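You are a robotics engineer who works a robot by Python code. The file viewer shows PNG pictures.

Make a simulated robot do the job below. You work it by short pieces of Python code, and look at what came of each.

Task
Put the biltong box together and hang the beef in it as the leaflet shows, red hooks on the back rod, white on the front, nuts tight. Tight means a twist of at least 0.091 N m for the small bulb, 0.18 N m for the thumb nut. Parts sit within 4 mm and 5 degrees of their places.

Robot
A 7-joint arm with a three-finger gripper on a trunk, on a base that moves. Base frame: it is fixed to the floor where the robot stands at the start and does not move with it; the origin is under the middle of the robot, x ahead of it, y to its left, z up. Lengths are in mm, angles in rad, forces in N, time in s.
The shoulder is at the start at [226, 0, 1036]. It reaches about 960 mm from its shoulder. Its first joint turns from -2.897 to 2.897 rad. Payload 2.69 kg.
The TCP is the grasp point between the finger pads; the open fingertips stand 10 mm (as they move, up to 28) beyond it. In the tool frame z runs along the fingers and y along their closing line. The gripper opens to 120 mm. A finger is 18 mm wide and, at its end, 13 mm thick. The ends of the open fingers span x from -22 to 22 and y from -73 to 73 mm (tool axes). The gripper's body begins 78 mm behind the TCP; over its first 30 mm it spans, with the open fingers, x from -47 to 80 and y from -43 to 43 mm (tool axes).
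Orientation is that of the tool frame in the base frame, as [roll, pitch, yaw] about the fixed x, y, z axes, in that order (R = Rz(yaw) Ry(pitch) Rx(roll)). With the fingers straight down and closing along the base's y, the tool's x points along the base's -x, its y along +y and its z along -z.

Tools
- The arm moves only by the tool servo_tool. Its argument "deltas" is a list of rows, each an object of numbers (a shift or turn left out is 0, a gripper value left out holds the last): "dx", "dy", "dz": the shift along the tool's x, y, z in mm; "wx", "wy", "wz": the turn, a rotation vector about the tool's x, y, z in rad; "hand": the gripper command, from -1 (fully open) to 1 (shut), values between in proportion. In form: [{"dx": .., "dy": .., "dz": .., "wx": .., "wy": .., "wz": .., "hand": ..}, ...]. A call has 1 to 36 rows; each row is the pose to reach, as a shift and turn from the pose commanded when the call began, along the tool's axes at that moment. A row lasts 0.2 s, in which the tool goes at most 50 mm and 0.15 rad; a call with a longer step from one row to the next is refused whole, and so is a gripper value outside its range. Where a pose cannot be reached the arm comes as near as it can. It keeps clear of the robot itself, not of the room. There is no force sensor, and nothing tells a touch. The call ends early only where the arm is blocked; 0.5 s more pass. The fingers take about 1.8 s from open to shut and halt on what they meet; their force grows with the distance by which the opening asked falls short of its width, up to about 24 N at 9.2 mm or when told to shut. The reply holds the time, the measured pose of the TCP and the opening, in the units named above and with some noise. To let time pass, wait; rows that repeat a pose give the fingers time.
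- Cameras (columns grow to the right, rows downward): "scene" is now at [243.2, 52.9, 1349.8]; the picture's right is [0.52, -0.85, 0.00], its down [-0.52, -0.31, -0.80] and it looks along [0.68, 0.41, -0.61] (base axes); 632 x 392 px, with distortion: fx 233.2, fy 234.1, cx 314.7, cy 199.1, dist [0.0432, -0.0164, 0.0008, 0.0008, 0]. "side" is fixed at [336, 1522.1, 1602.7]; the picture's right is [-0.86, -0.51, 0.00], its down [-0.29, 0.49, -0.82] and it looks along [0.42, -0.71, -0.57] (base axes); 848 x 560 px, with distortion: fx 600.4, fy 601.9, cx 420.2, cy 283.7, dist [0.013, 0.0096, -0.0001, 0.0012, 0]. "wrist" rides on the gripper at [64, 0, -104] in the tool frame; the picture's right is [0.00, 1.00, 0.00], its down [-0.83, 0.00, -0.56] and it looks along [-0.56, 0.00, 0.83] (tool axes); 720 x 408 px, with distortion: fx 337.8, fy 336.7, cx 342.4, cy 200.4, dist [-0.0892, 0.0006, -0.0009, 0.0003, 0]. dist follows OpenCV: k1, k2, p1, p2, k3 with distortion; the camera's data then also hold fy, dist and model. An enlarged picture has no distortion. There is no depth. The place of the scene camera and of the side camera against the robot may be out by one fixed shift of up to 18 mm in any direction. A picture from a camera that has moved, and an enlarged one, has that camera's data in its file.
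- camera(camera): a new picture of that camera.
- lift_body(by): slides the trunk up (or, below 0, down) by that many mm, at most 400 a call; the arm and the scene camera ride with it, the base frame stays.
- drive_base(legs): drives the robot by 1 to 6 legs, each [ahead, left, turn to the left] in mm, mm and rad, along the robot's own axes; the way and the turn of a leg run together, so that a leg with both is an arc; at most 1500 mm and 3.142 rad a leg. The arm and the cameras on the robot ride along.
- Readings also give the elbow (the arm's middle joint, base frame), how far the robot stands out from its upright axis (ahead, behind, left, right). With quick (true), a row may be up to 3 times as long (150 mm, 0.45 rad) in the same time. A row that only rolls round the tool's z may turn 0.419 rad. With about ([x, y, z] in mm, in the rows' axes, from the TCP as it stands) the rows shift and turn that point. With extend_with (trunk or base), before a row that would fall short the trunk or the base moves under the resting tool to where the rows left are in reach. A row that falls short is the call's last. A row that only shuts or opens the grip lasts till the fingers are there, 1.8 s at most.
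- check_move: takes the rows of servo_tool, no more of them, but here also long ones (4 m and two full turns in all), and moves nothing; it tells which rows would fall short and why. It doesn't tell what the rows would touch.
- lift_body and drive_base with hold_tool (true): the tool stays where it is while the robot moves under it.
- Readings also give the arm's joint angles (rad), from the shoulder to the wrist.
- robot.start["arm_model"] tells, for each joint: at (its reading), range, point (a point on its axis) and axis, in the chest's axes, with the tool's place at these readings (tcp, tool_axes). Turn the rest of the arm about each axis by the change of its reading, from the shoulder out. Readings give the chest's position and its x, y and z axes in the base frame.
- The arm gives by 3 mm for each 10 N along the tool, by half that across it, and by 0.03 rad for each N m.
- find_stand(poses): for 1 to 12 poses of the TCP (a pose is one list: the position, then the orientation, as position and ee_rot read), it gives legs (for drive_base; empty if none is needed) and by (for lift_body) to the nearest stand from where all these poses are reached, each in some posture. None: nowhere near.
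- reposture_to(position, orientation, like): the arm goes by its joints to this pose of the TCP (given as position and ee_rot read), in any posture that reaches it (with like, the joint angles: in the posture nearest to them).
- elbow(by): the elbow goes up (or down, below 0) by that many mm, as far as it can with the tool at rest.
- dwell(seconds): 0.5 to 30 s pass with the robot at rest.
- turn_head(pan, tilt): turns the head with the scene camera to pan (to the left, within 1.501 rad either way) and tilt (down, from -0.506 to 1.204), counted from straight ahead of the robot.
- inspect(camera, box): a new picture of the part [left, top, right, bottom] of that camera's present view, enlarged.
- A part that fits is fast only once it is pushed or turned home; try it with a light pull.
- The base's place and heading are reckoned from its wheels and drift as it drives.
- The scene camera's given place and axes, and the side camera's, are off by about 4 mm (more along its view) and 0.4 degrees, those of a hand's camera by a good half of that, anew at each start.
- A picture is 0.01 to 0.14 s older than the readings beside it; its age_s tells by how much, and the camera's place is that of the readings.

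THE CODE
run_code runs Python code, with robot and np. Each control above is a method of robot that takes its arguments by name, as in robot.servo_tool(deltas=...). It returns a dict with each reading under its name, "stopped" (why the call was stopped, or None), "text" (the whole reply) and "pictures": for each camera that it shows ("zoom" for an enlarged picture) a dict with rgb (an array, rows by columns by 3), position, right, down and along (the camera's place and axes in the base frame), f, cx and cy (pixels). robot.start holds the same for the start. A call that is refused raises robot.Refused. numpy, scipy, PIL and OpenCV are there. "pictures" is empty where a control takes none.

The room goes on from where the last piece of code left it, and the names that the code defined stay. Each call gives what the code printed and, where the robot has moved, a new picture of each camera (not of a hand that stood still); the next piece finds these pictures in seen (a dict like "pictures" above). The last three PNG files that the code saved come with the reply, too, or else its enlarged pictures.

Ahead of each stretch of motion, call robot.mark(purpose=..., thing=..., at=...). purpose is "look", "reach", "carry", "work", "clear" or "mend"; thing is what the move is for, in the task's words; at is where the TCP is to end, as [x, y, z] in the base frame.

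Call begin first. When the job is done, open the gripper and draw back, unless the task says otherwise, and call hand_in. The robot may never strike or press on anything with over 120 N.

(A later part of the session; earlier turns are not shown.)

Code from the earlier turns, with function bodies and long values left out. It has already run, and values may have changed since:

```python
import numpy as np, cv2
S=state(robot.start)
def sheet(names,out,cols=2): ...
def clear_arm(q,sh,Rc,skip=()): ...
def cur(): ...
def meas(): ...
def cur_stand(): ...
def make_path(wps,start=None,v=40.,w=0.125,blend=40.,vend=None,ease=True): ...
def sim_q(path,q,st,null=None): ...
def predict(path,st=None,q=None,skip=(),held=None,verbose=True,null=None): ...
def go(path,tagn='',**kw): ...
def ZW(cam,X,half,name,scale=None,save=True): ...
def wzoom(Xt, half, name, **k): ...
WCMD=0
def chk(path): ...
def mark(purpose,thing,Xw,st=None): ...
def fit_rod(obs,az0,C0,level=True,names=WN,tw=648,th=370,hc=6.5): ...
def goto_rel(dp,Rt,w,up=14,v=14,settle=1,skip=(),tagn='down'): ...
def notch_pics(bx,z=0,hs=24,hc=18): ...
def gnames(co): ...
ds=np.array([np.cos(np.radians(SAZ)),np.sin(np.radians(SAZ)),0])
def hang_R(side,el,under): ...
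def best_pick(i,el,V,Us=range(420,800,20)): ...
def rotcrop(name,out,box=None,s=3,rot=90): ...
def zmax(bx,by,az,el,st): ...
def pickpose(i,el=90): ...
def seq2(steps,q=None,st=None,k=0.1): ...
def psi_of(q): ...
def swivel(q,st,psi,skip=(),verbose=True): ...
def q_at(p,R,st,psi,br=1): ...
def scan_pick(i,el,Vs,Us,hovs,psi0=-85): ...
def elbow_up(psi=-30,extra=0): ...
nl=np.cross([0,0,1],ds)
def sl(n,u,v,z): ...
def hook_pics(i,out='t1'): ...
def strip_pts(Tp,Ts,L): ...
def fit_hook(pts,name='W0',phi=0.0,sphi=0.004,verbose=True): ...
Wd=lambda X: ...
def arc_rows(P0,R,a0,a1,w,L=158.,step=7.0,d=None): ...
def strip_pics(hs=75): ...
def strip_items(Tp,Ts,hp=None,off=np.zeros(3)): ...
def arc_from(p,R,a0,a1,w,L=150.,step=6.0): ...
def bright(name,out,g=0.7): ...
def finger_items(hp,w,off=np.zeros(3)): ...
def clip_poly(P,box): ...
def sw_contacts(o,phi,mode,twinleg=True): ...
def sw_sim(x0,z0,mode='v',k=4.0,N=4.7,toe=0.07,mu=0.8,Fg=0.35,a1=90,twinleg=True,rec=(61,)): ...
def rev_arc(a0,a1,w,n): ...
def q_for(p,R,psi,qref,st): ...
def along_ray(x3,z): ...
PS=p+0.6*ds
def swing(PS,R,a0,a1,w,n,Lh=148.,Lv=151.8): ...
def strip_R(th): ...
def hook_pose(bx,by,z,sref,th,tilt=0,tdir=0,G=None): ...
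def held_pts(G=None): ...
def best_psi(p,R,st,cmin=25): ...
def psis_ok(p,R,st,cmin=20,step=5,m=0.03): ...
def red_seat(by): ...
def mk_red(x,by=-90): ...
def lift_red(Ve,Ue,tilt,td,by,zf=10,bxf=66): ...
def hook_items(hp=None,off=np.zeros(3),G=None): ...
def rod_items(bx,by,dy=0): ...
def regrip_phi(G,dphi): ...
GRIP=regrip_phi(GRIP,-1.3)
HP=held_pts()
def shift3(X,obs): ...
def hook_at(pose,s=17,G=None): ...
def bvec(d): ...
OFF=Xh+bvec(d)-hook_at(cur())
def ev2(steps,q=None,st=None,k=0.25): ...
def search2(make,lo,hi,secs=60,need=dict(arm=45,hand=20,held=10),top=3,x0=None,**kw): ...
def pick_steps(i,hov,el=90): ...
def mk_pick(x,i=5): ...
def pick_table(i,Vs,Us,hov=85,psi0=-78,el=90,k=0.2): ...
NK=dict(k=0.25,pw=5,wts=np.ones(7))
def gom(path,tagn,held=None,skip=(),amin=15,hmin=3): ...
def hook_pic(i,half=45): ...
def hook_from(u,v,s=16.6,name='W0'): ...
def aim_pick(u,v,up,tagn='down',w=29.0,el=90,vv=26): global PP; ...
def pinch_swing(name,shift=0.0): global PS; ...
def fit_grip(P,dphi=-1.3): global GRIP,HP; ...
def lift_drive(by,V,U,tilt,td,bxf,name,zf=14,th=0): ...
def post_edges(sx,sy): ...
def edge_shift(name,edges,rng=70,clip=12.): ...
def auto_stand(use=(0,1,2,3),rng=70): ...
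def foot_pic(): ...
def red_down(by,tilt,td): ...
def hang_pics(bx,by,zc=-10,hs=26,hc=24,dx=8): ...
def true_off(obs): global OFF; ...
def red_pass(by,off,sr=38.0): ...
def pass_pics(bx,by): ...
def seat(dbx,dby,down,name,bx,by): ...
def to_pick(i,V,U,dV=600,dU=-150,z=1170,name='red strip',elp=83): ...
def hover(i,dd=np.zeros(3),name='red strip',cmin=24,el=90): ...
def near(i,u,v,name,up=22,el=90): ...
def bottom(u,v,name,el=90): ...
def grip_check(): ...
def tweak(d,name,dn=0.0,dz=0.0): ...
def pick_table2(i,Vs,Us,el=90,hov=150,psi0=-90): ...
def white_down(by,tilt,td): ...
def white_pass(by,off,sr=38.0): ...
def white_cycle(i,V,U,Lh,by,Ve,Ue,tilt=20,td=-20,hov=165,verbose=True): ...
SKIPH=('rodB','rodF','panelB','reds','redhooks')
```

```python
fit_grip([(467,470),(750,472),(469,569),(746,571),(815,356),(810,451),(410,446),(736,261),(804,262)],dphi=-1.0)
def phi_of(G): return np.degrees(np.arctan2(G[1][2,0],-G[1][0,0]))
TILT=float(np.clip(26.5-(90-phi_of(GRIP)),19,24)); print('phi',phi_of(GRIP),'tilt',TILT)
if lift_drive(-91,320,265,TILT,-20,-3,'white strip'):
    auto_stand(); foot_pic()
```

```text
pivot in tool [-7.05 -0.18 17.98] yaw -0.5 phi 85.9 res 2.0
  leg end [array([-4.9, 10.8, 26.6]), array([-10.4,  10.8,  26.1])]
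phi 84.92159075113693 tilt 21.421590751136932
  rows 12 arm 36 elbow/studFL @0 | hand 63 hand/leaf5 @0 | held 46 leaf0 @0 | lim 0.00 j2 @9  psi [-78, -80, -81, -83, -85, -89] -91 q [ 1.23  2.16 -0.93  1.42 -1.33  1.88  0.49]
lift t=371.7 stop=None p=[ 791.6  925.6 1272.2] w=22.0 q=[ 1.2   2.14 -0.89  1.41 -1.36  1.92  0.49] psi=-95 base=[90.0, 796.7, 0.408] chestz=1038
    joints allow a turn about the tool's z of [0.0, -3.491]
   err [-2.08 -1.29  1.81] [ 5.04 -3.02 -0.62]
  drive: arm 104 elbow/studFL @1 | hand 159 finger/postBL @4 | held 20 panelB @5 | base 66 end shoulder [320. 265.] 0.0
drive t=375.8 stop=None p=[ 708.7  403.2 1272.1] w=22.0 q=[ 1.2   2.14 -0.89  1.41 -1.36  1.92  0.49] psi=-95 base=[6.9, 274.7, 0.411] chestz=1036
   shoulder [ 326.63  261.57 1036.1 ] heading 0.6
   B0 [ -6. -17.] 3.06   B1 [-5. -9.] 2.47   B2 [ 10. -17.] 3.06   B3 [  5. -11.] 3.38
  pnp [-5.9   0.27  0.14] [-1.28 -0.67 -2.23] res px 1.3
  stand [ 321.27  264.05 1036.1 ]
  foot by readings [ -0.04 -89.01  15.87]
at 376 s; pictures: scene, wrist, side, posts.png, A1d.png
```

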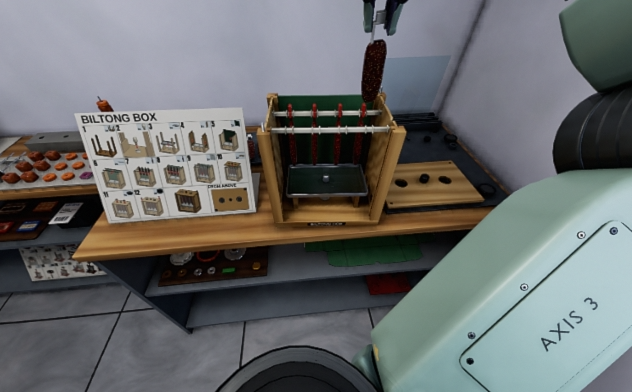

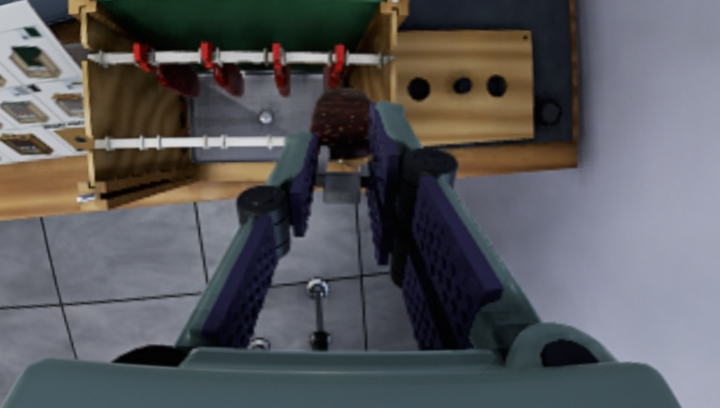

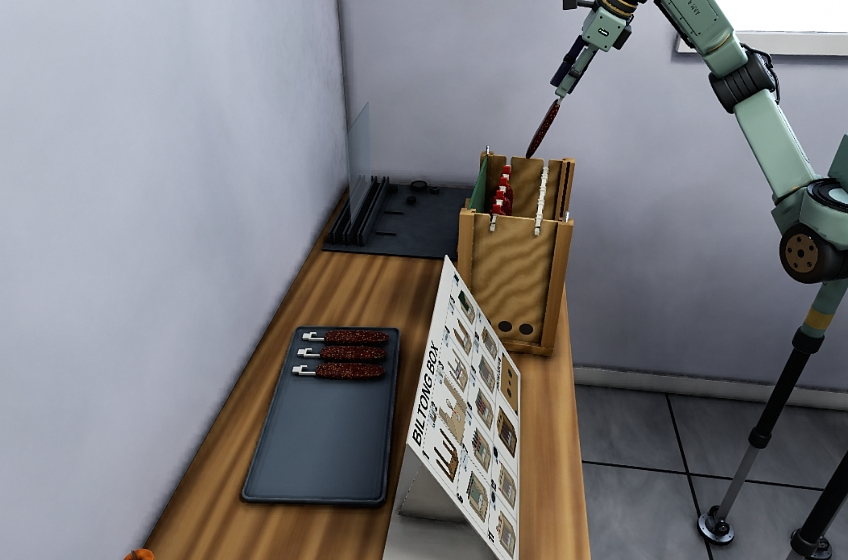

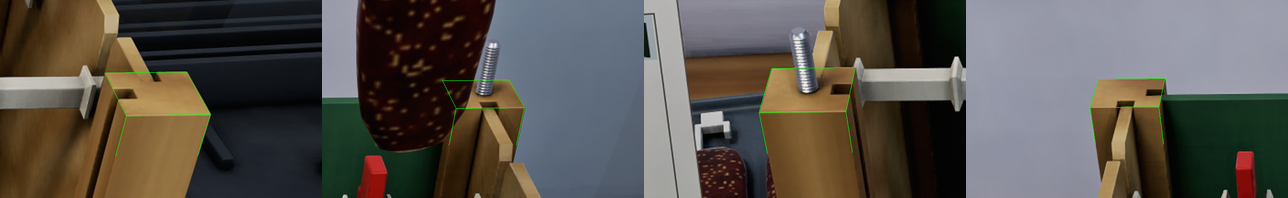

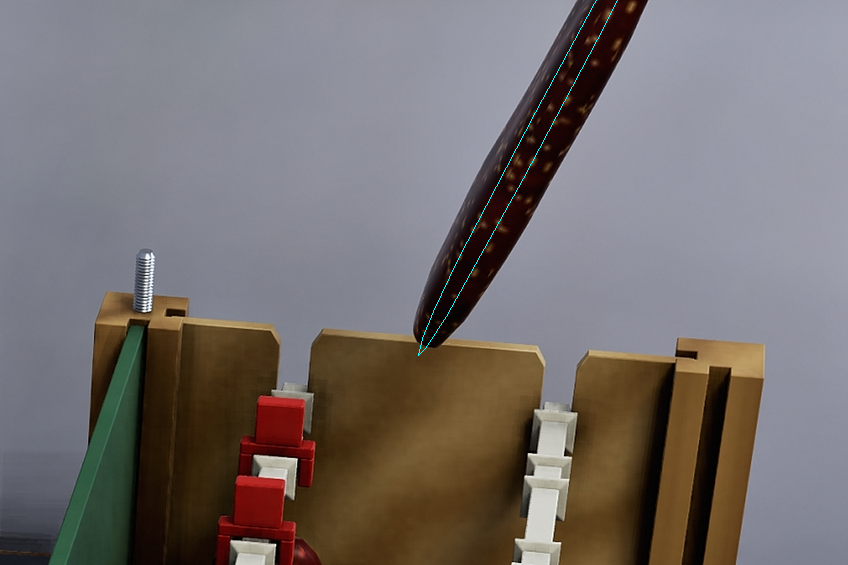

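```python
def white_in(by):
    path=make_path(white_down(by,TILT,-20),v=24,blend=25)
    mark('carry','white strip',path[-1][0]); predict(path,held=HP,null=NK,verbose=False)
    if predict.res['held']>4: gom(path,'down',held=HP)
    hang_pics(-40.4,by,-5,24,24,17)
white_in(-91.2)
```

```text
rows 9 arm 174 fore/postFR @8 | hand 17 finger/panelR @8 | held 9 rodF @6 | lim 0.03 j2 @0  psi [-94, -93, -92, -90, -89, -88, -86, -86, -85] -85 q [ 1.07  2.04 -1.3   1.28 -1.25  1.9   1.19]
down t=378.8 stop=None p=[ 764.9  392.3 1119.3] w=22.0 q=[ 1.06  2.01 -1.25  1.28 -1.29  1.94  1.2 ] psi=-88 base=[6.8, 274.4, 0.411] chestz=1037
    joints allow a turn about the tool's z of [1.745, -4.189]
   err [-1.13 -0.93  2.15] [ 0.2   1.72 -1.74]
t1 tile 645 429
hook s=17 by readings [-12.39 -91.7   16.16]
at 379 s; pictures: scene, wrist, side, t1.png
```

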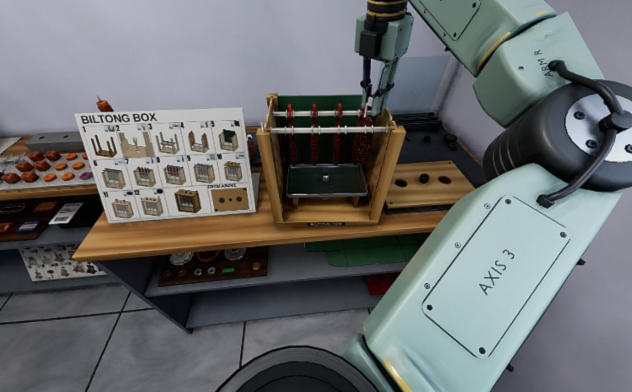

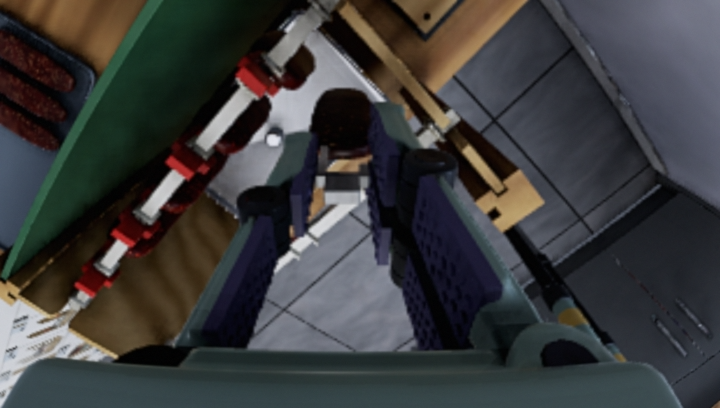

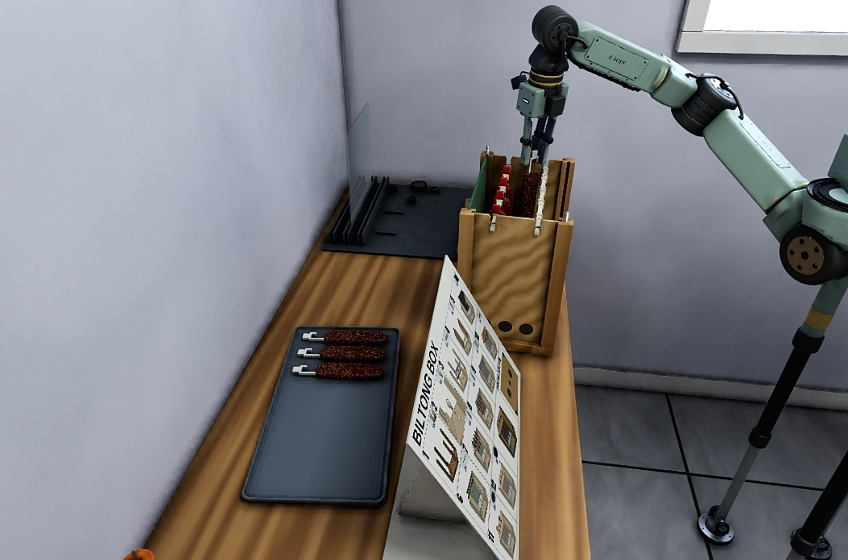

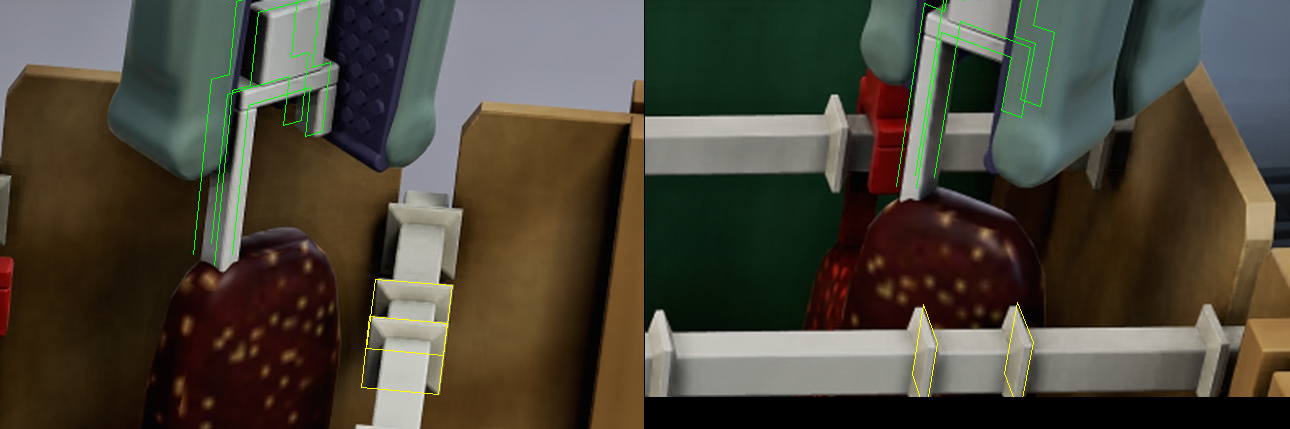

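```python
def white_over(by,obs,sr=37.8):
    true_off(obs); OFF[2]=0.75*OFF[2]+0.25*1.8
    path=make_path(white_pass(by,OFF,sr),v=11,blend=2); mark('carry','white strip',path[-1][0])
    gom(path,'pass',skip=SKIPH); pass_pics(-40.4,by)
white_over(-91.0,[('A0',7,0),('B0',4,3)])
```

```text
offset [-1.15 -0.44 -0.03] res [-0.1 -0.3 -0.1  0.2]
  true hook [-13.54 -92.14  16.13] true-cmd [-2.54 -0.94  2.13]
  rows 10 arm 169 fore/postFR @4 | hand 12 finger/panelR @3  | lim 0.09 j6 @0  psi [-87, -85, -84, -82, -81, -80, -80, -80, -80, -80] -80 q [ 1.14  2.07 -1.34  1.41 -1.19  1.88  2.02]
pass t=381.2 stop=None p=[ 736.8  383.4 1097.7] w=22.0 q=[ 1.14  2.04 -1.3   1.42 -1.22  1.91  2.03] psi=-83 base=[6.8, 274.4, 0.411] chestz=1039
    joints allow a turn about the tool's z of [0.873, -5.061]
   err [-0.07  0.36  1.8 ] [ 0.11 -1.45  2.83]
t1 tile 648 429
hook s=17 by readings [-38.   -89.7   -5.45]
at 381 s; pictures: scene, wrist, side, t1.png
```

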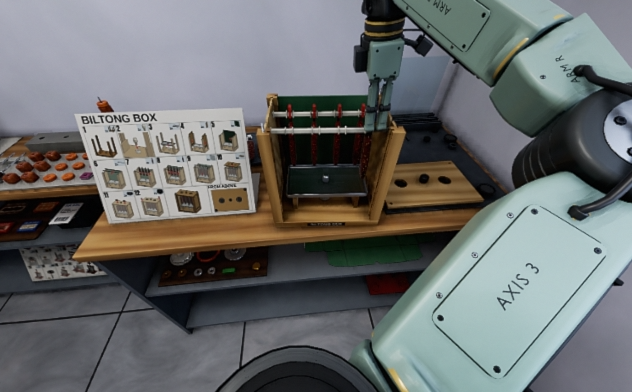

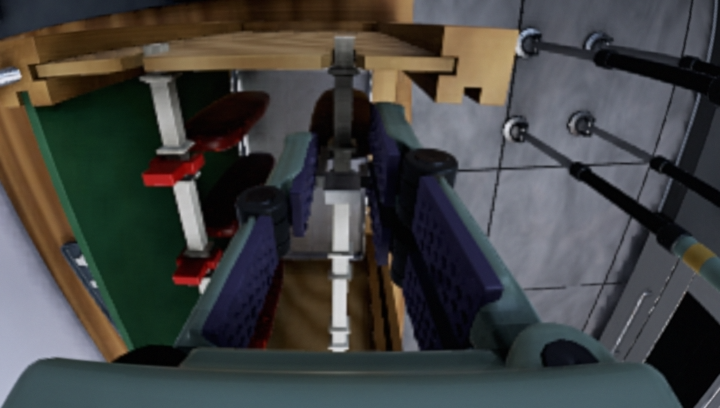

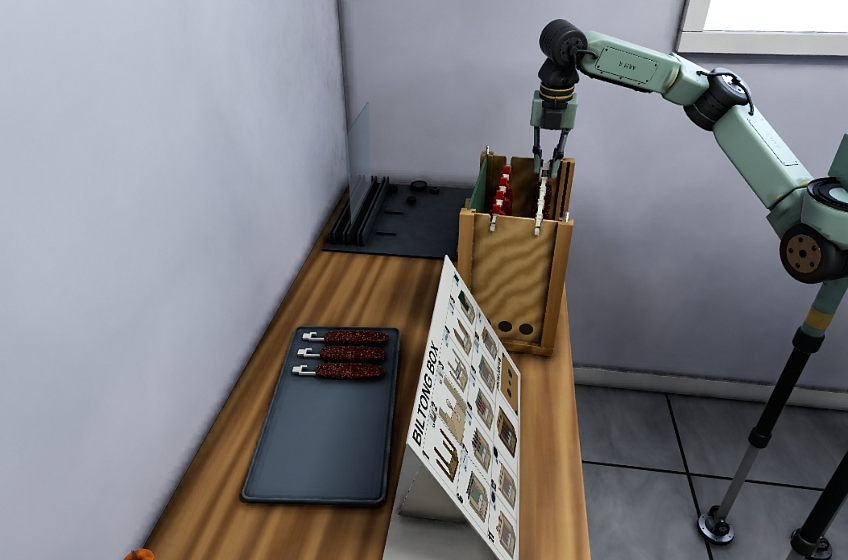

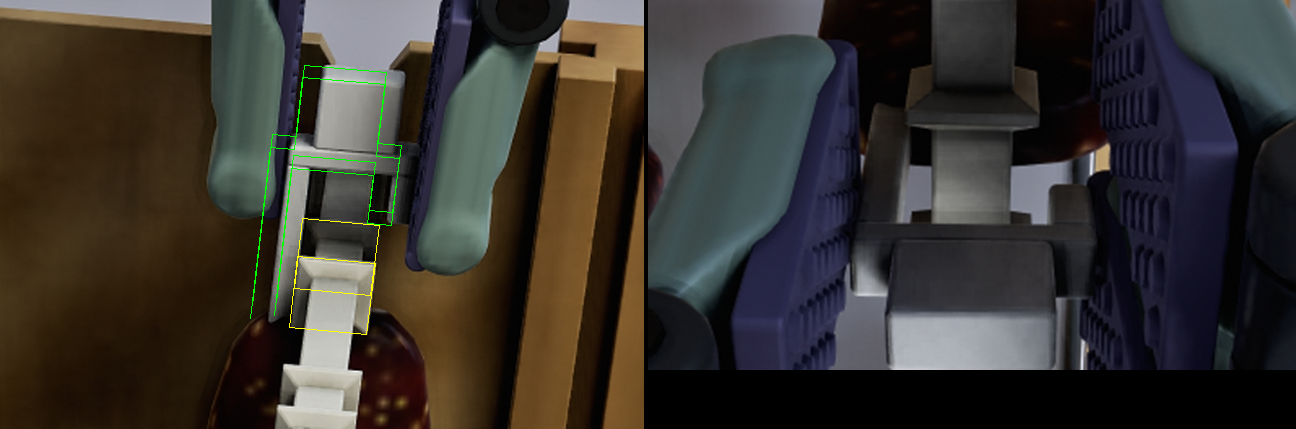

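```python
seat(0.4,-0.5,17.2,'white strip',-40.4,-91)
```

```text
seat t=382.3 stop=None p=[ 737.   382.8 1081.9] w=22.0 q=[ 1.15  2.02 -1.31  1.45 -1.23  1.89  2.04] psi=-83 base=[6.8, 274.4, 0.411] chestz=1039
    joints allow a turn about the tool's z of [0.873, -5.061]
   err [-0.41  0.1   3.2 ] [-1.78 -2.1   3.84]
open t=382.8 stop=None p=[ 737.   382.7 1081.9] w=30.5 q=[ 1.15  2.02 -1.31  1.45 -1.23  1.89  2.04] psi=-83 base=[6.8, 274.4, 0.411] chestz=1039
    joints allow a turn about the tool's z of [0.873, -5.061]
   err [-0.41  0.    3.2 ] [-1.78 -2.1   3.84]
t1 tile 432 282
at 383 s; pictures: scene, wrist, side, t1.png
```

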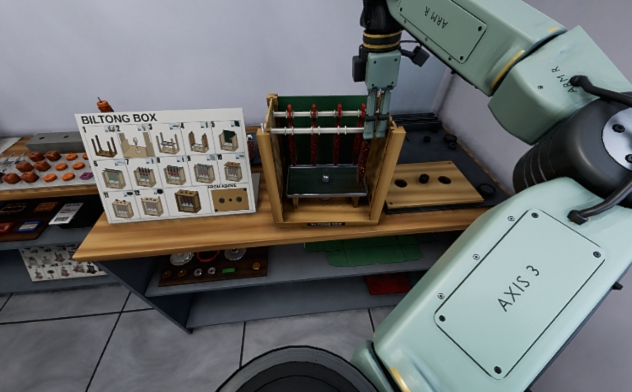

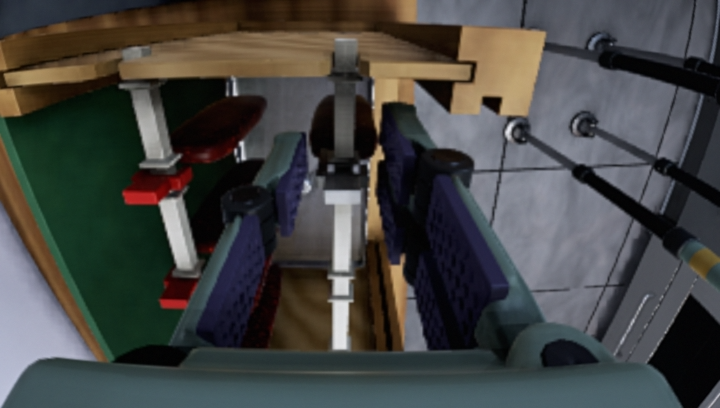

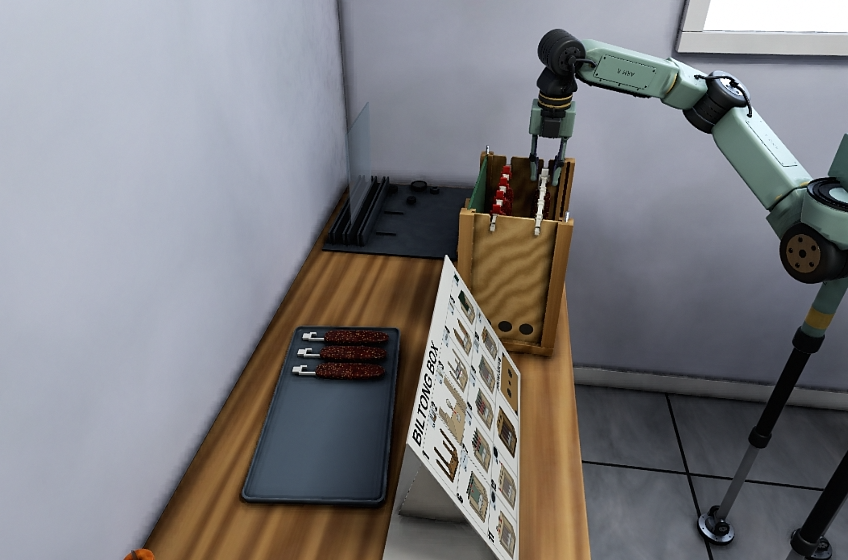

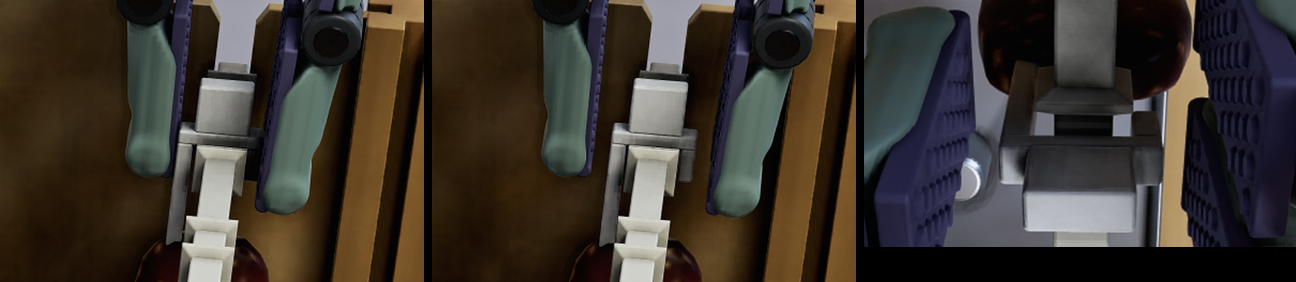

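```python
if to_pick(2,618,672,dV=605,dU=-195,name='white strip'): hover(2,name='white strip')
```

```text
rows 17 arm 140 elbow/postFR @16 | hand 11 finger/postFR @0  | lim 0.04 j6 @16  psi [-82, -83, -84, -85, -87, -88, -89, -90, -91] -91 q [ 0.66  2.08 -1.39  0.57 -1.4   1.97 -0.12]
out t=386.7 stop=None p=[ 844.8  427.  1173.3] w=30.5 q=[ 0.64  2.07 -1.34  0.55 -1.45  1.99 -0.13] psi=-94 base=[6.8, 274.4, 0.411] chestz=1039
    joints allow a turn about the tool's z of [3.142, -2.793]
   err [-1.77  0.92  3.3 ] [3.68 4.69 6.16]
  drive: arm 45 elbow/studFL @4 | hand 61 finger/panelB @0  | base 27 end shoulder [618. 672.] -0.0
drive t=390.6 stop=None p=[ 960.2  906.1 1171.4] w=30.5 q=[ 0.65  2.07 -1.34  0.55 -1.45  1.99 -0.12] psi=-94 base=[114.4, 769.3, 0.394] chestz=1038
   shoulder [ 617.12  671.57 1038.  ] heading -0.5
  hover 170
  rows 7 arm 31 elbow/leaf5 @6 | hand 37 hand/wallB @6  | lim 0.04 j6 @0  psi [-93, -93, -92, -91, -90, -89, -88] -88 q [ 0.73  1.82 -1.5   0.76 -1.45  1.8  -0.08]
hover t=393.0 stop=None p=[998.  892.7 985.2] w=29.4 q=[ 0.72  1.8  -1.44  0.75 -1.5   1.83 -0.08] psi=-92 base=[114.4, 769.6, 0.396] chestz=1038
    joints allow a turn about the tool's z of [2.967, -2.793]
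   err [0.73 0.25 2.2 ] [ 4.25 -2.17  0.91]
   (np.float64(25.451390937557505), 'elbow/leaf5')
  elbow: psi -92 -> -33  dz 83 clr 25 elbow/leaf5 [ 0.58  2.14 -2.46  0.75 -0.56  1.52 -0.27]
elbow t=394.8 stop=None p=[998.  892.9 984.9] w=29.4 q=[ 0.61  2.12 -2.35  0.75 -0.65  1.54 -0.24] psi=-39 base=[114.4, 769.6, 0.394] chestz=1039
   arm clearance (np.float64(85.06836753269815), 'wrist/wallB')
at 395 s; pictures: scene, wrist, side, W0.png
```

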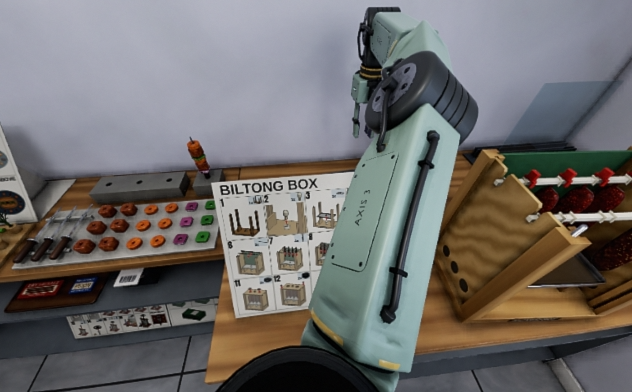

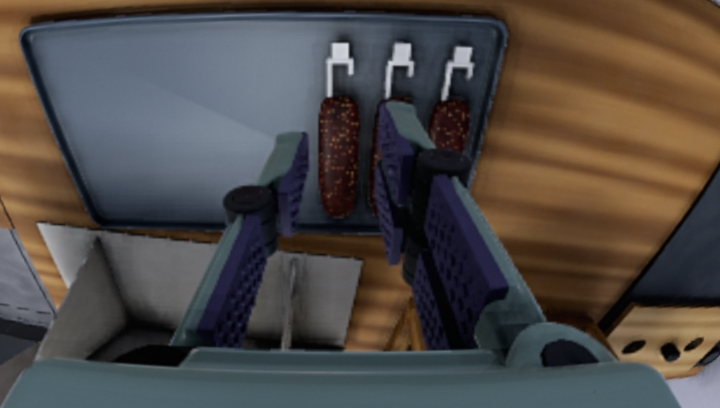

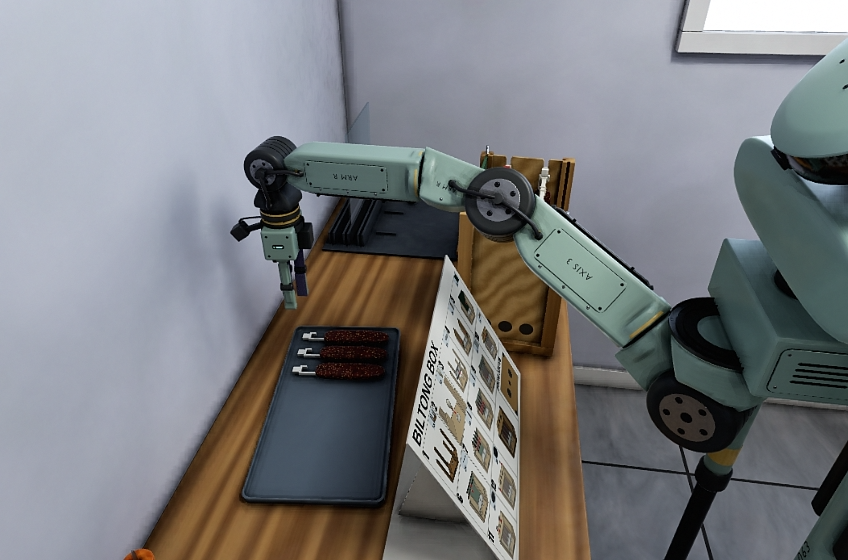

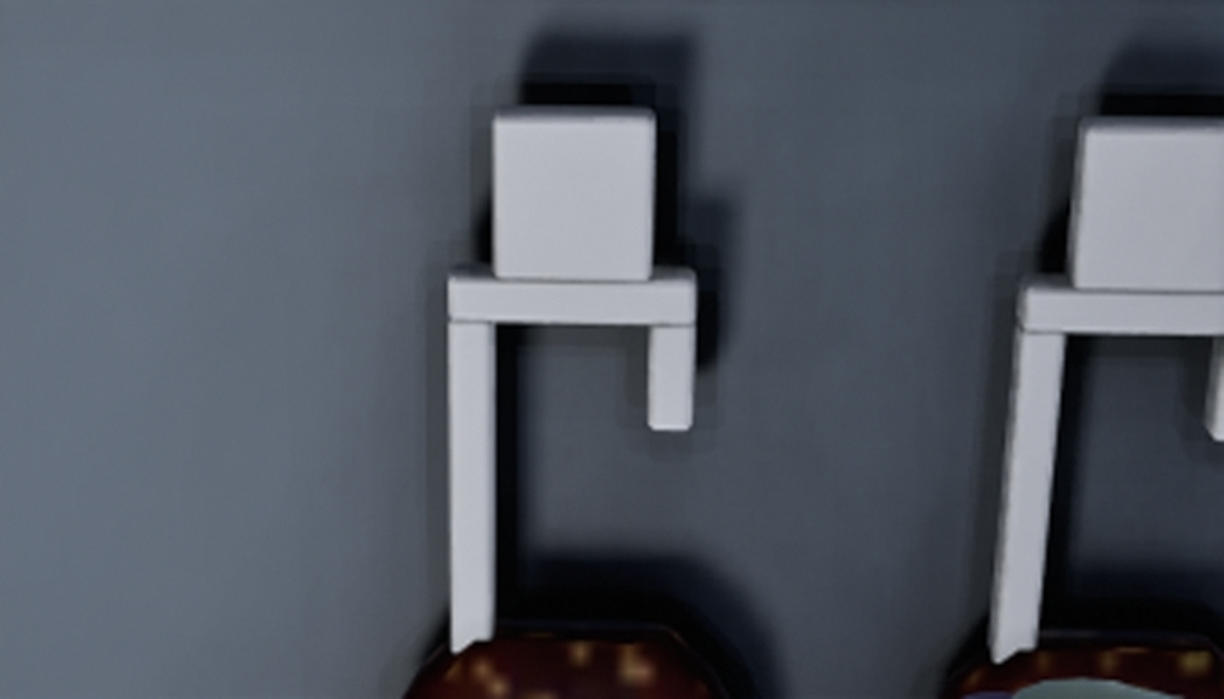

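```python
near(2,572,324,'white strip',up=28)
```

```text
to go: along -0.6 across 3.2 down 170.3
  rows 7 arm 38 fore/leaf5 @6 | hand 37 hand/wallB @0  | lim 0.07 j2 @0  psi [-42, -44, -46, -48, -50, -52, -54] -54 q [ 0.74  1.9  -2.12  0.96 -0.98  1.35 -0.06]
down t=396.7 stop=None p=[995.6 895.3 842.8] w=29.4 q=[ 0.75  1.89 -2.08  0.97 -1.01  1.36 -0.06] psi=-56 base=[114.4, 769.6, 0.394] chestz=1037
    joints allow a turn about the tool's z of [3.142, -2.967]
   err [0.5  0.38 2.1 ] [ 4.25 -3.09  4.6 ]
  now (np.float64(34.88531141768999), 'fore/leaf5') at the pinch (np.float64(11.208592665849423), 'fore/leaf5')
  elbow: psi -56 -> -35  dz 35 clr 35 fore/leaf5 [ 0.64  2.02 -2.45  0.97 -0.65  1.24 -0.18]
elbow t=397.7 stop=None p=[995.4 895.4 841.3] w=29.4 q=[ 0.65  2.01 -2.42  0.97 -0.68  1.24 -0.17] psi=-37 base=[114.4, 769.6, 0.396] chestz=1037
   arm clearance (np.float64(63.72574356413601), 'fore/leaf5')
at 398 s; pictures: scene, wrist, side, W0.png
```

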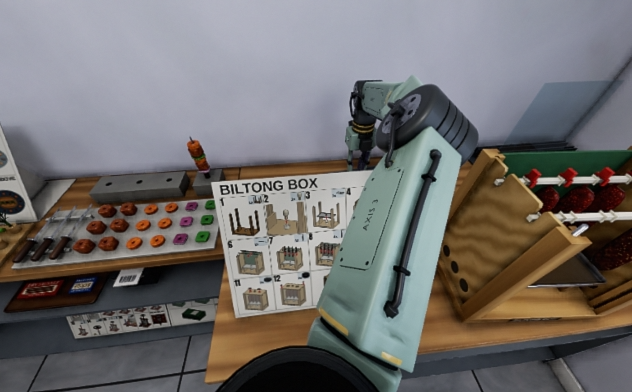

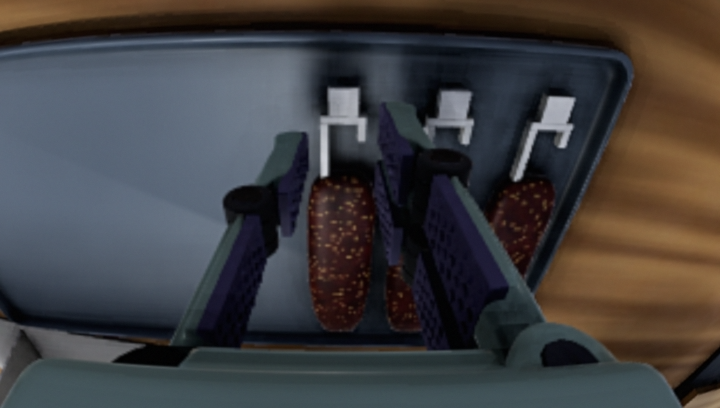

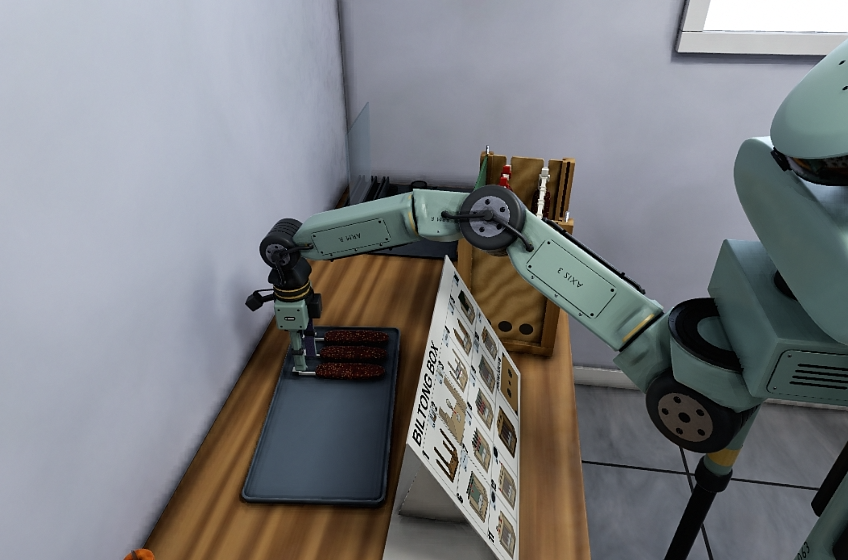

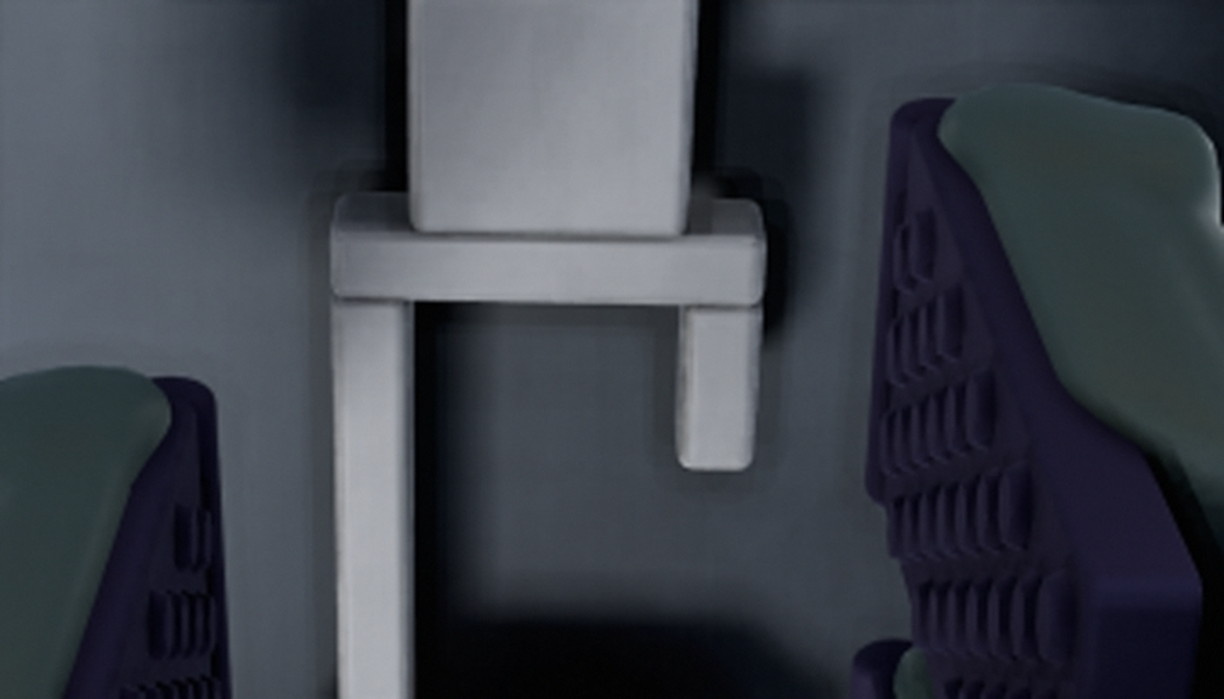

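```python
XP=3.8
bottom(547,303,'white strip')
```

```text
to go: along 1.3 across -0.1 down 26.7
  rows 4 arm 36 fore/leaf5 @3 | hand 36 hand/wallB @3  | lim 0.18 j3 @0  psi [-39, -41, -43, -44] -44 q [ 0.68  1.92 -2.3   0.96 -0.83  1.25 -0.1 ]
down t=398.9 stop=None p=[997.6 894.4 814.8] w=29.4 q=[ 0.67  1.94 -2.34  0.96 -0.8   1.24 -0.12] psi=-42 base=[114.4, 769.6, 0.396] chestz=1037
    joints allow a turn about the tool's z of [3.142, -2.967]
   err [ 1.3  -1.07  0.8 ] [-1.92 -4.07  0.49]
   (np.float64(39.049331745520064), 'fore/leaf5')
at 399 s; pictures: scene, wrist, side, W0.png
```

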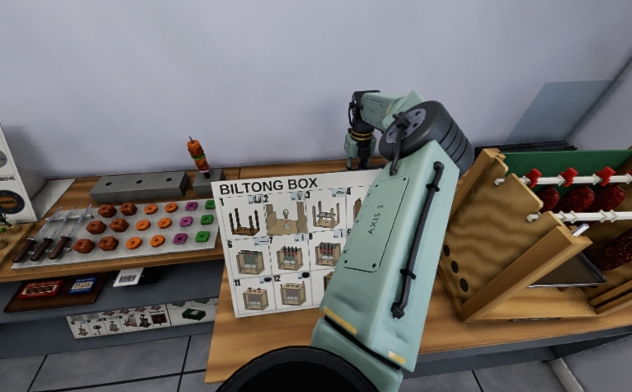

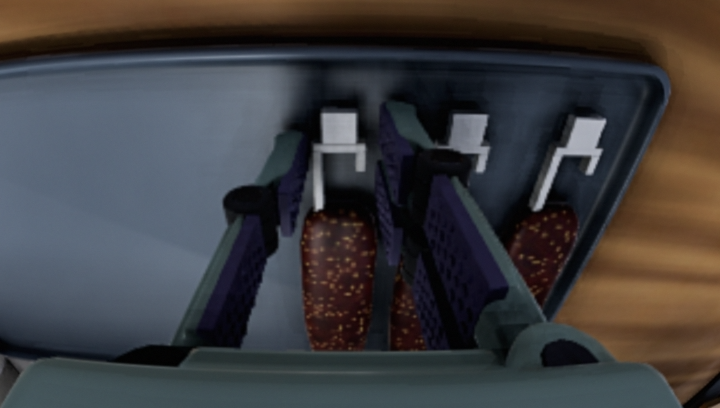

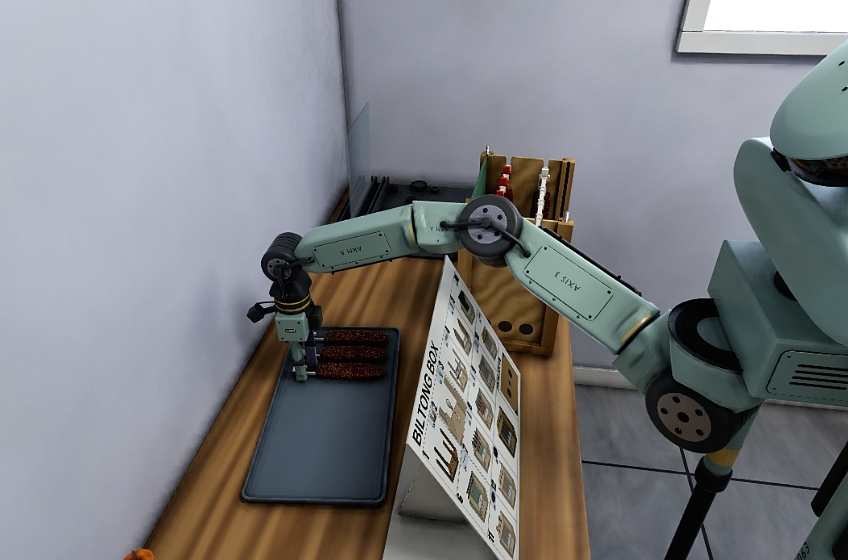

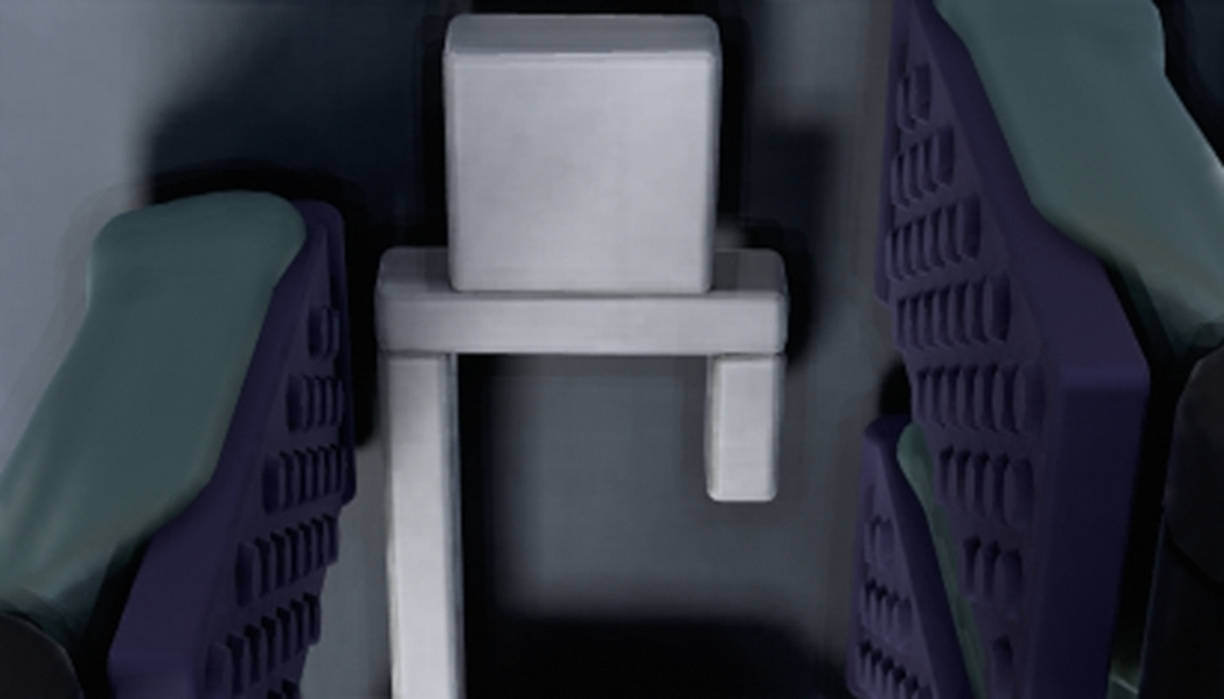

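```python
def pinch_swing(name,shift=0.0,dn=0.0,Lh=148.,a1=90,n=14):
    global PS
    p,R=cur(); PS=p+shift*ds+dn*nl
    path=([(PS,R,WCMD)] if shift or dn else [])+[(PS,R,20.0)]+swing(PS,R,0,a1,20.0,n,Lh)
    o=sim_q(path[-n:],S['q'],cur_stand(),dict(NK,k=0.3)); cl=[int(clear_arm(a[0],*cur_stand(),())[0]) for a in o]; print('  ',cl,clear_arm(o[-1][0],*cur_stand(),()),'psi %.0f'%np.degrees(psi_of(o[-1][0])))
    if min(cl)<20 or not chk(path): print('NOT RUN'); return False
    mark('carry',name,path[-1][0]); r=go(path,'swing'); print(clear_arm(S['q'],*cur_stand(),()))
    swing_pics(); return r
def swing_pics():
    wzoom(np.array([-6,0,18.]),80,'W0',scale=1.7)
    hp=meas(); ZW('side',hp[0]+hp[1]@[-6,0,25],26,'A0',scale=0.76,save=False); ZW('side',hp[0]+hp[1]@[-6,0,95],85,'A1',scale=0.76,save=False); sheet(['A0','A1'],'t1')
pinch_swing('white strip',shift=-0.7,dn=0.7,Lh=80.,n=12)
```

```text
[43, 49, 55, 62, 68, 74, 72, 67, 60, 52, 43, 33] (np.float64(33.956274509558895), 'elbow/studFL') psi -75
swing t=402.6 stop=None p=[926.4 855.  966.3] w=22.1 q=[ 1.05  1.97 -1.66  1.27 -1.17  1.61  0.09] psi=-72 base=[114.4, 769.6, 0.396] chestz=1037
    joints allow a turn about the tool's z of [2.967, -3.142]
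   err [ 0.36 -0.76  0.5 ] [-1.3  -7.18  2.48]
(np.float64(40.16210984833454), 'elbow/studFL')
t1 tile 644 429
at 403 s; pictures: scene, wrist, side, W0.png, t1.png
```

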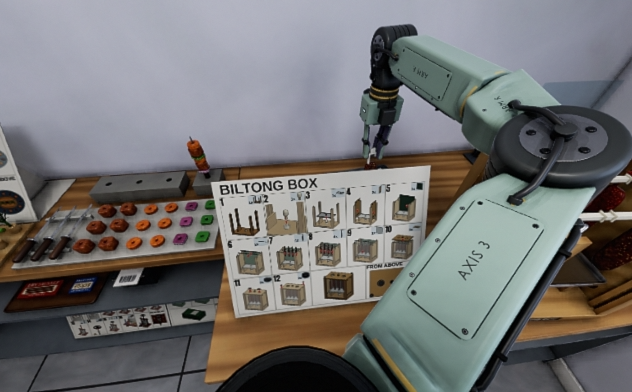

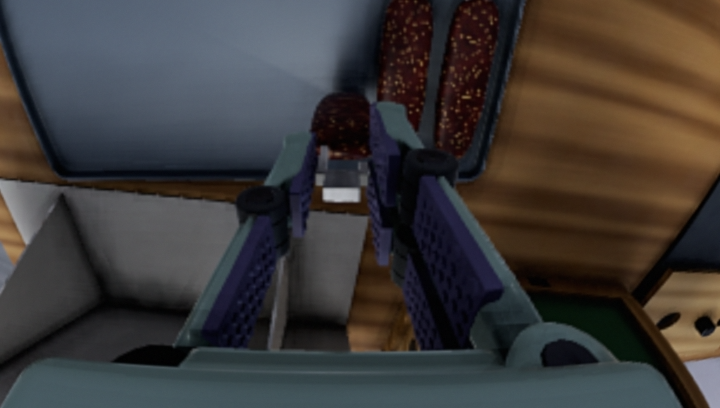

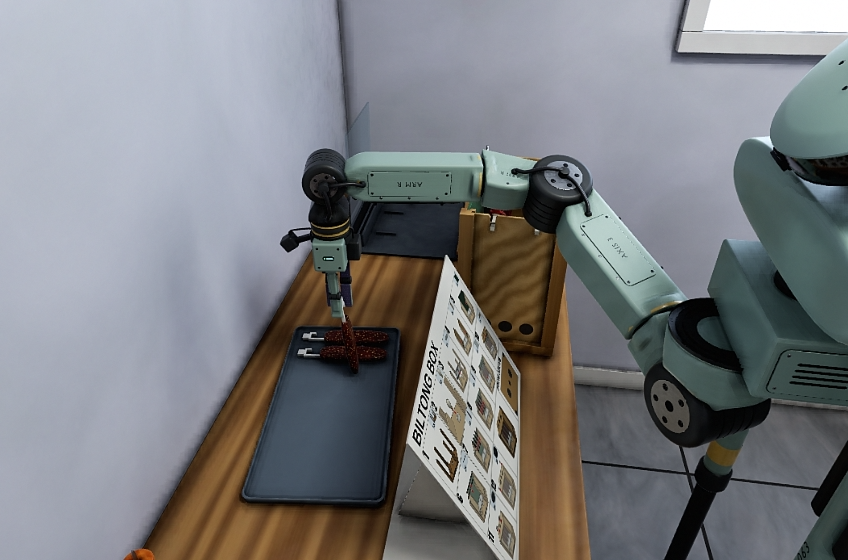

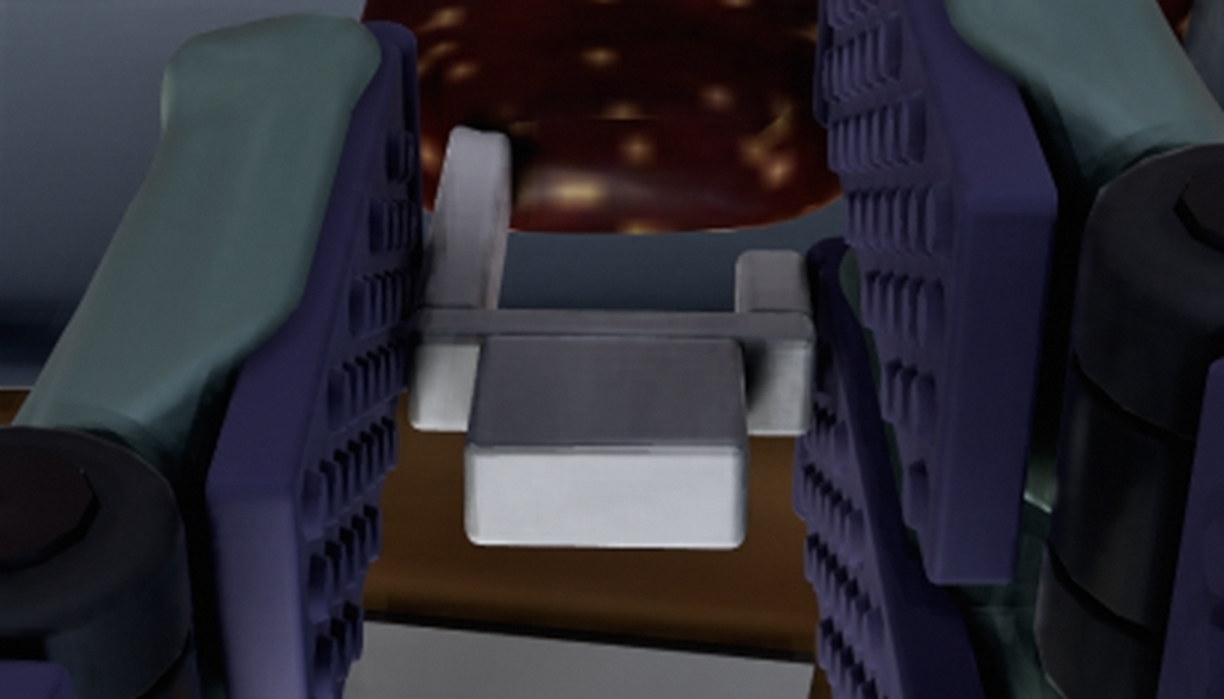

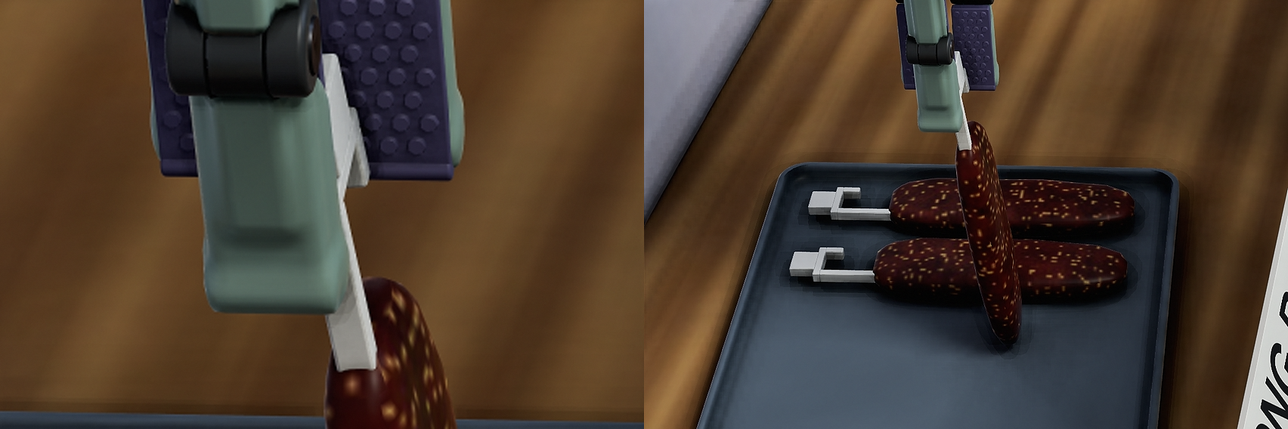

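```python
fit_grip([(465,446),(748,449),(467,546),(745,550),(814,342),(809,437),(408,432),(735,250),(803,251)],dphi=-1.0)
TILT=float(np.clip(26.5-(90-phi_of(GRIP)),19,24)); print('phi',phi_of(GRIP),'tilt',TILT)
if lift_drive(-31,320,325,TILT,-20,-3,'white strip'):
    auto_stand(); foot_pic()
```

```text
pivot in tool [-6.38 -0.25 18.31] yaw -0.6 phi 84.6 res 2.4
  leg end [array([-4.4, 10.7, 27. ]), array([-9.9, 10.7, 26.4])]
phi 83.56221205203808 tilt 20.062212052038078
  rows 13 arm 37 elbow/studFL @0 | hand 113 hand/wallB @1 | held 115 leaf0 @0 | lim 0.00 j2 @10  psi [-74, -76, -78, -80, -83, -88, -92] -92 q [ 1.21  2.16 -0.94  1.39 -1.33  1.88  0.47]
lift t=406.1 stop=None p=[ 828.8  886.9 1272.2] w=22.1 q=[ 1.18  2.13 -0.9   1.38 -1.38  1.93  0.48] psi=-96 base=[114.4, 769.6, 0.394] chestz=1038
    joints allow a turn about the tool's z of [0.349, -3.491]
   err [-0.55 -1.07  0.39] [ 1.64  4.59 -3.57]
  drive: arm 90 elbow/studFL @0 | hand 157 finger/postBL @4 | held 16 postBL @5 | base 58 end shoulder [320. 325.] 0.0
drive t=409.7 stop=None p=[ 686.6  463.  1273.2] w=22.1 q=[ 1.18  2.13 -0.9   1.39 -1.39  1.92  0.48] psi=-96 base=[-21.5, 331.7, 0.412] chestz=1039
   shoulder [ 316.48  326.04 1039.2 ] heading 0.4
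   B0 [-42.  13.] 2.95   B1 [-35.  10.] 3.03   B2 [-48.  13.] 2.9   B3 [-40.   8.] 3.32
  pnp [ 4.95 -5.18  0.39] [-1.24 -0.33 -1.16] res px 1.2
  stand [ 319.09  319.37 1039.2 ]
  foot by readings [ -1.66 -31.18  15.45]
at 410 s; pictures: scene, wrist, side, posts.png, A1d.png
```

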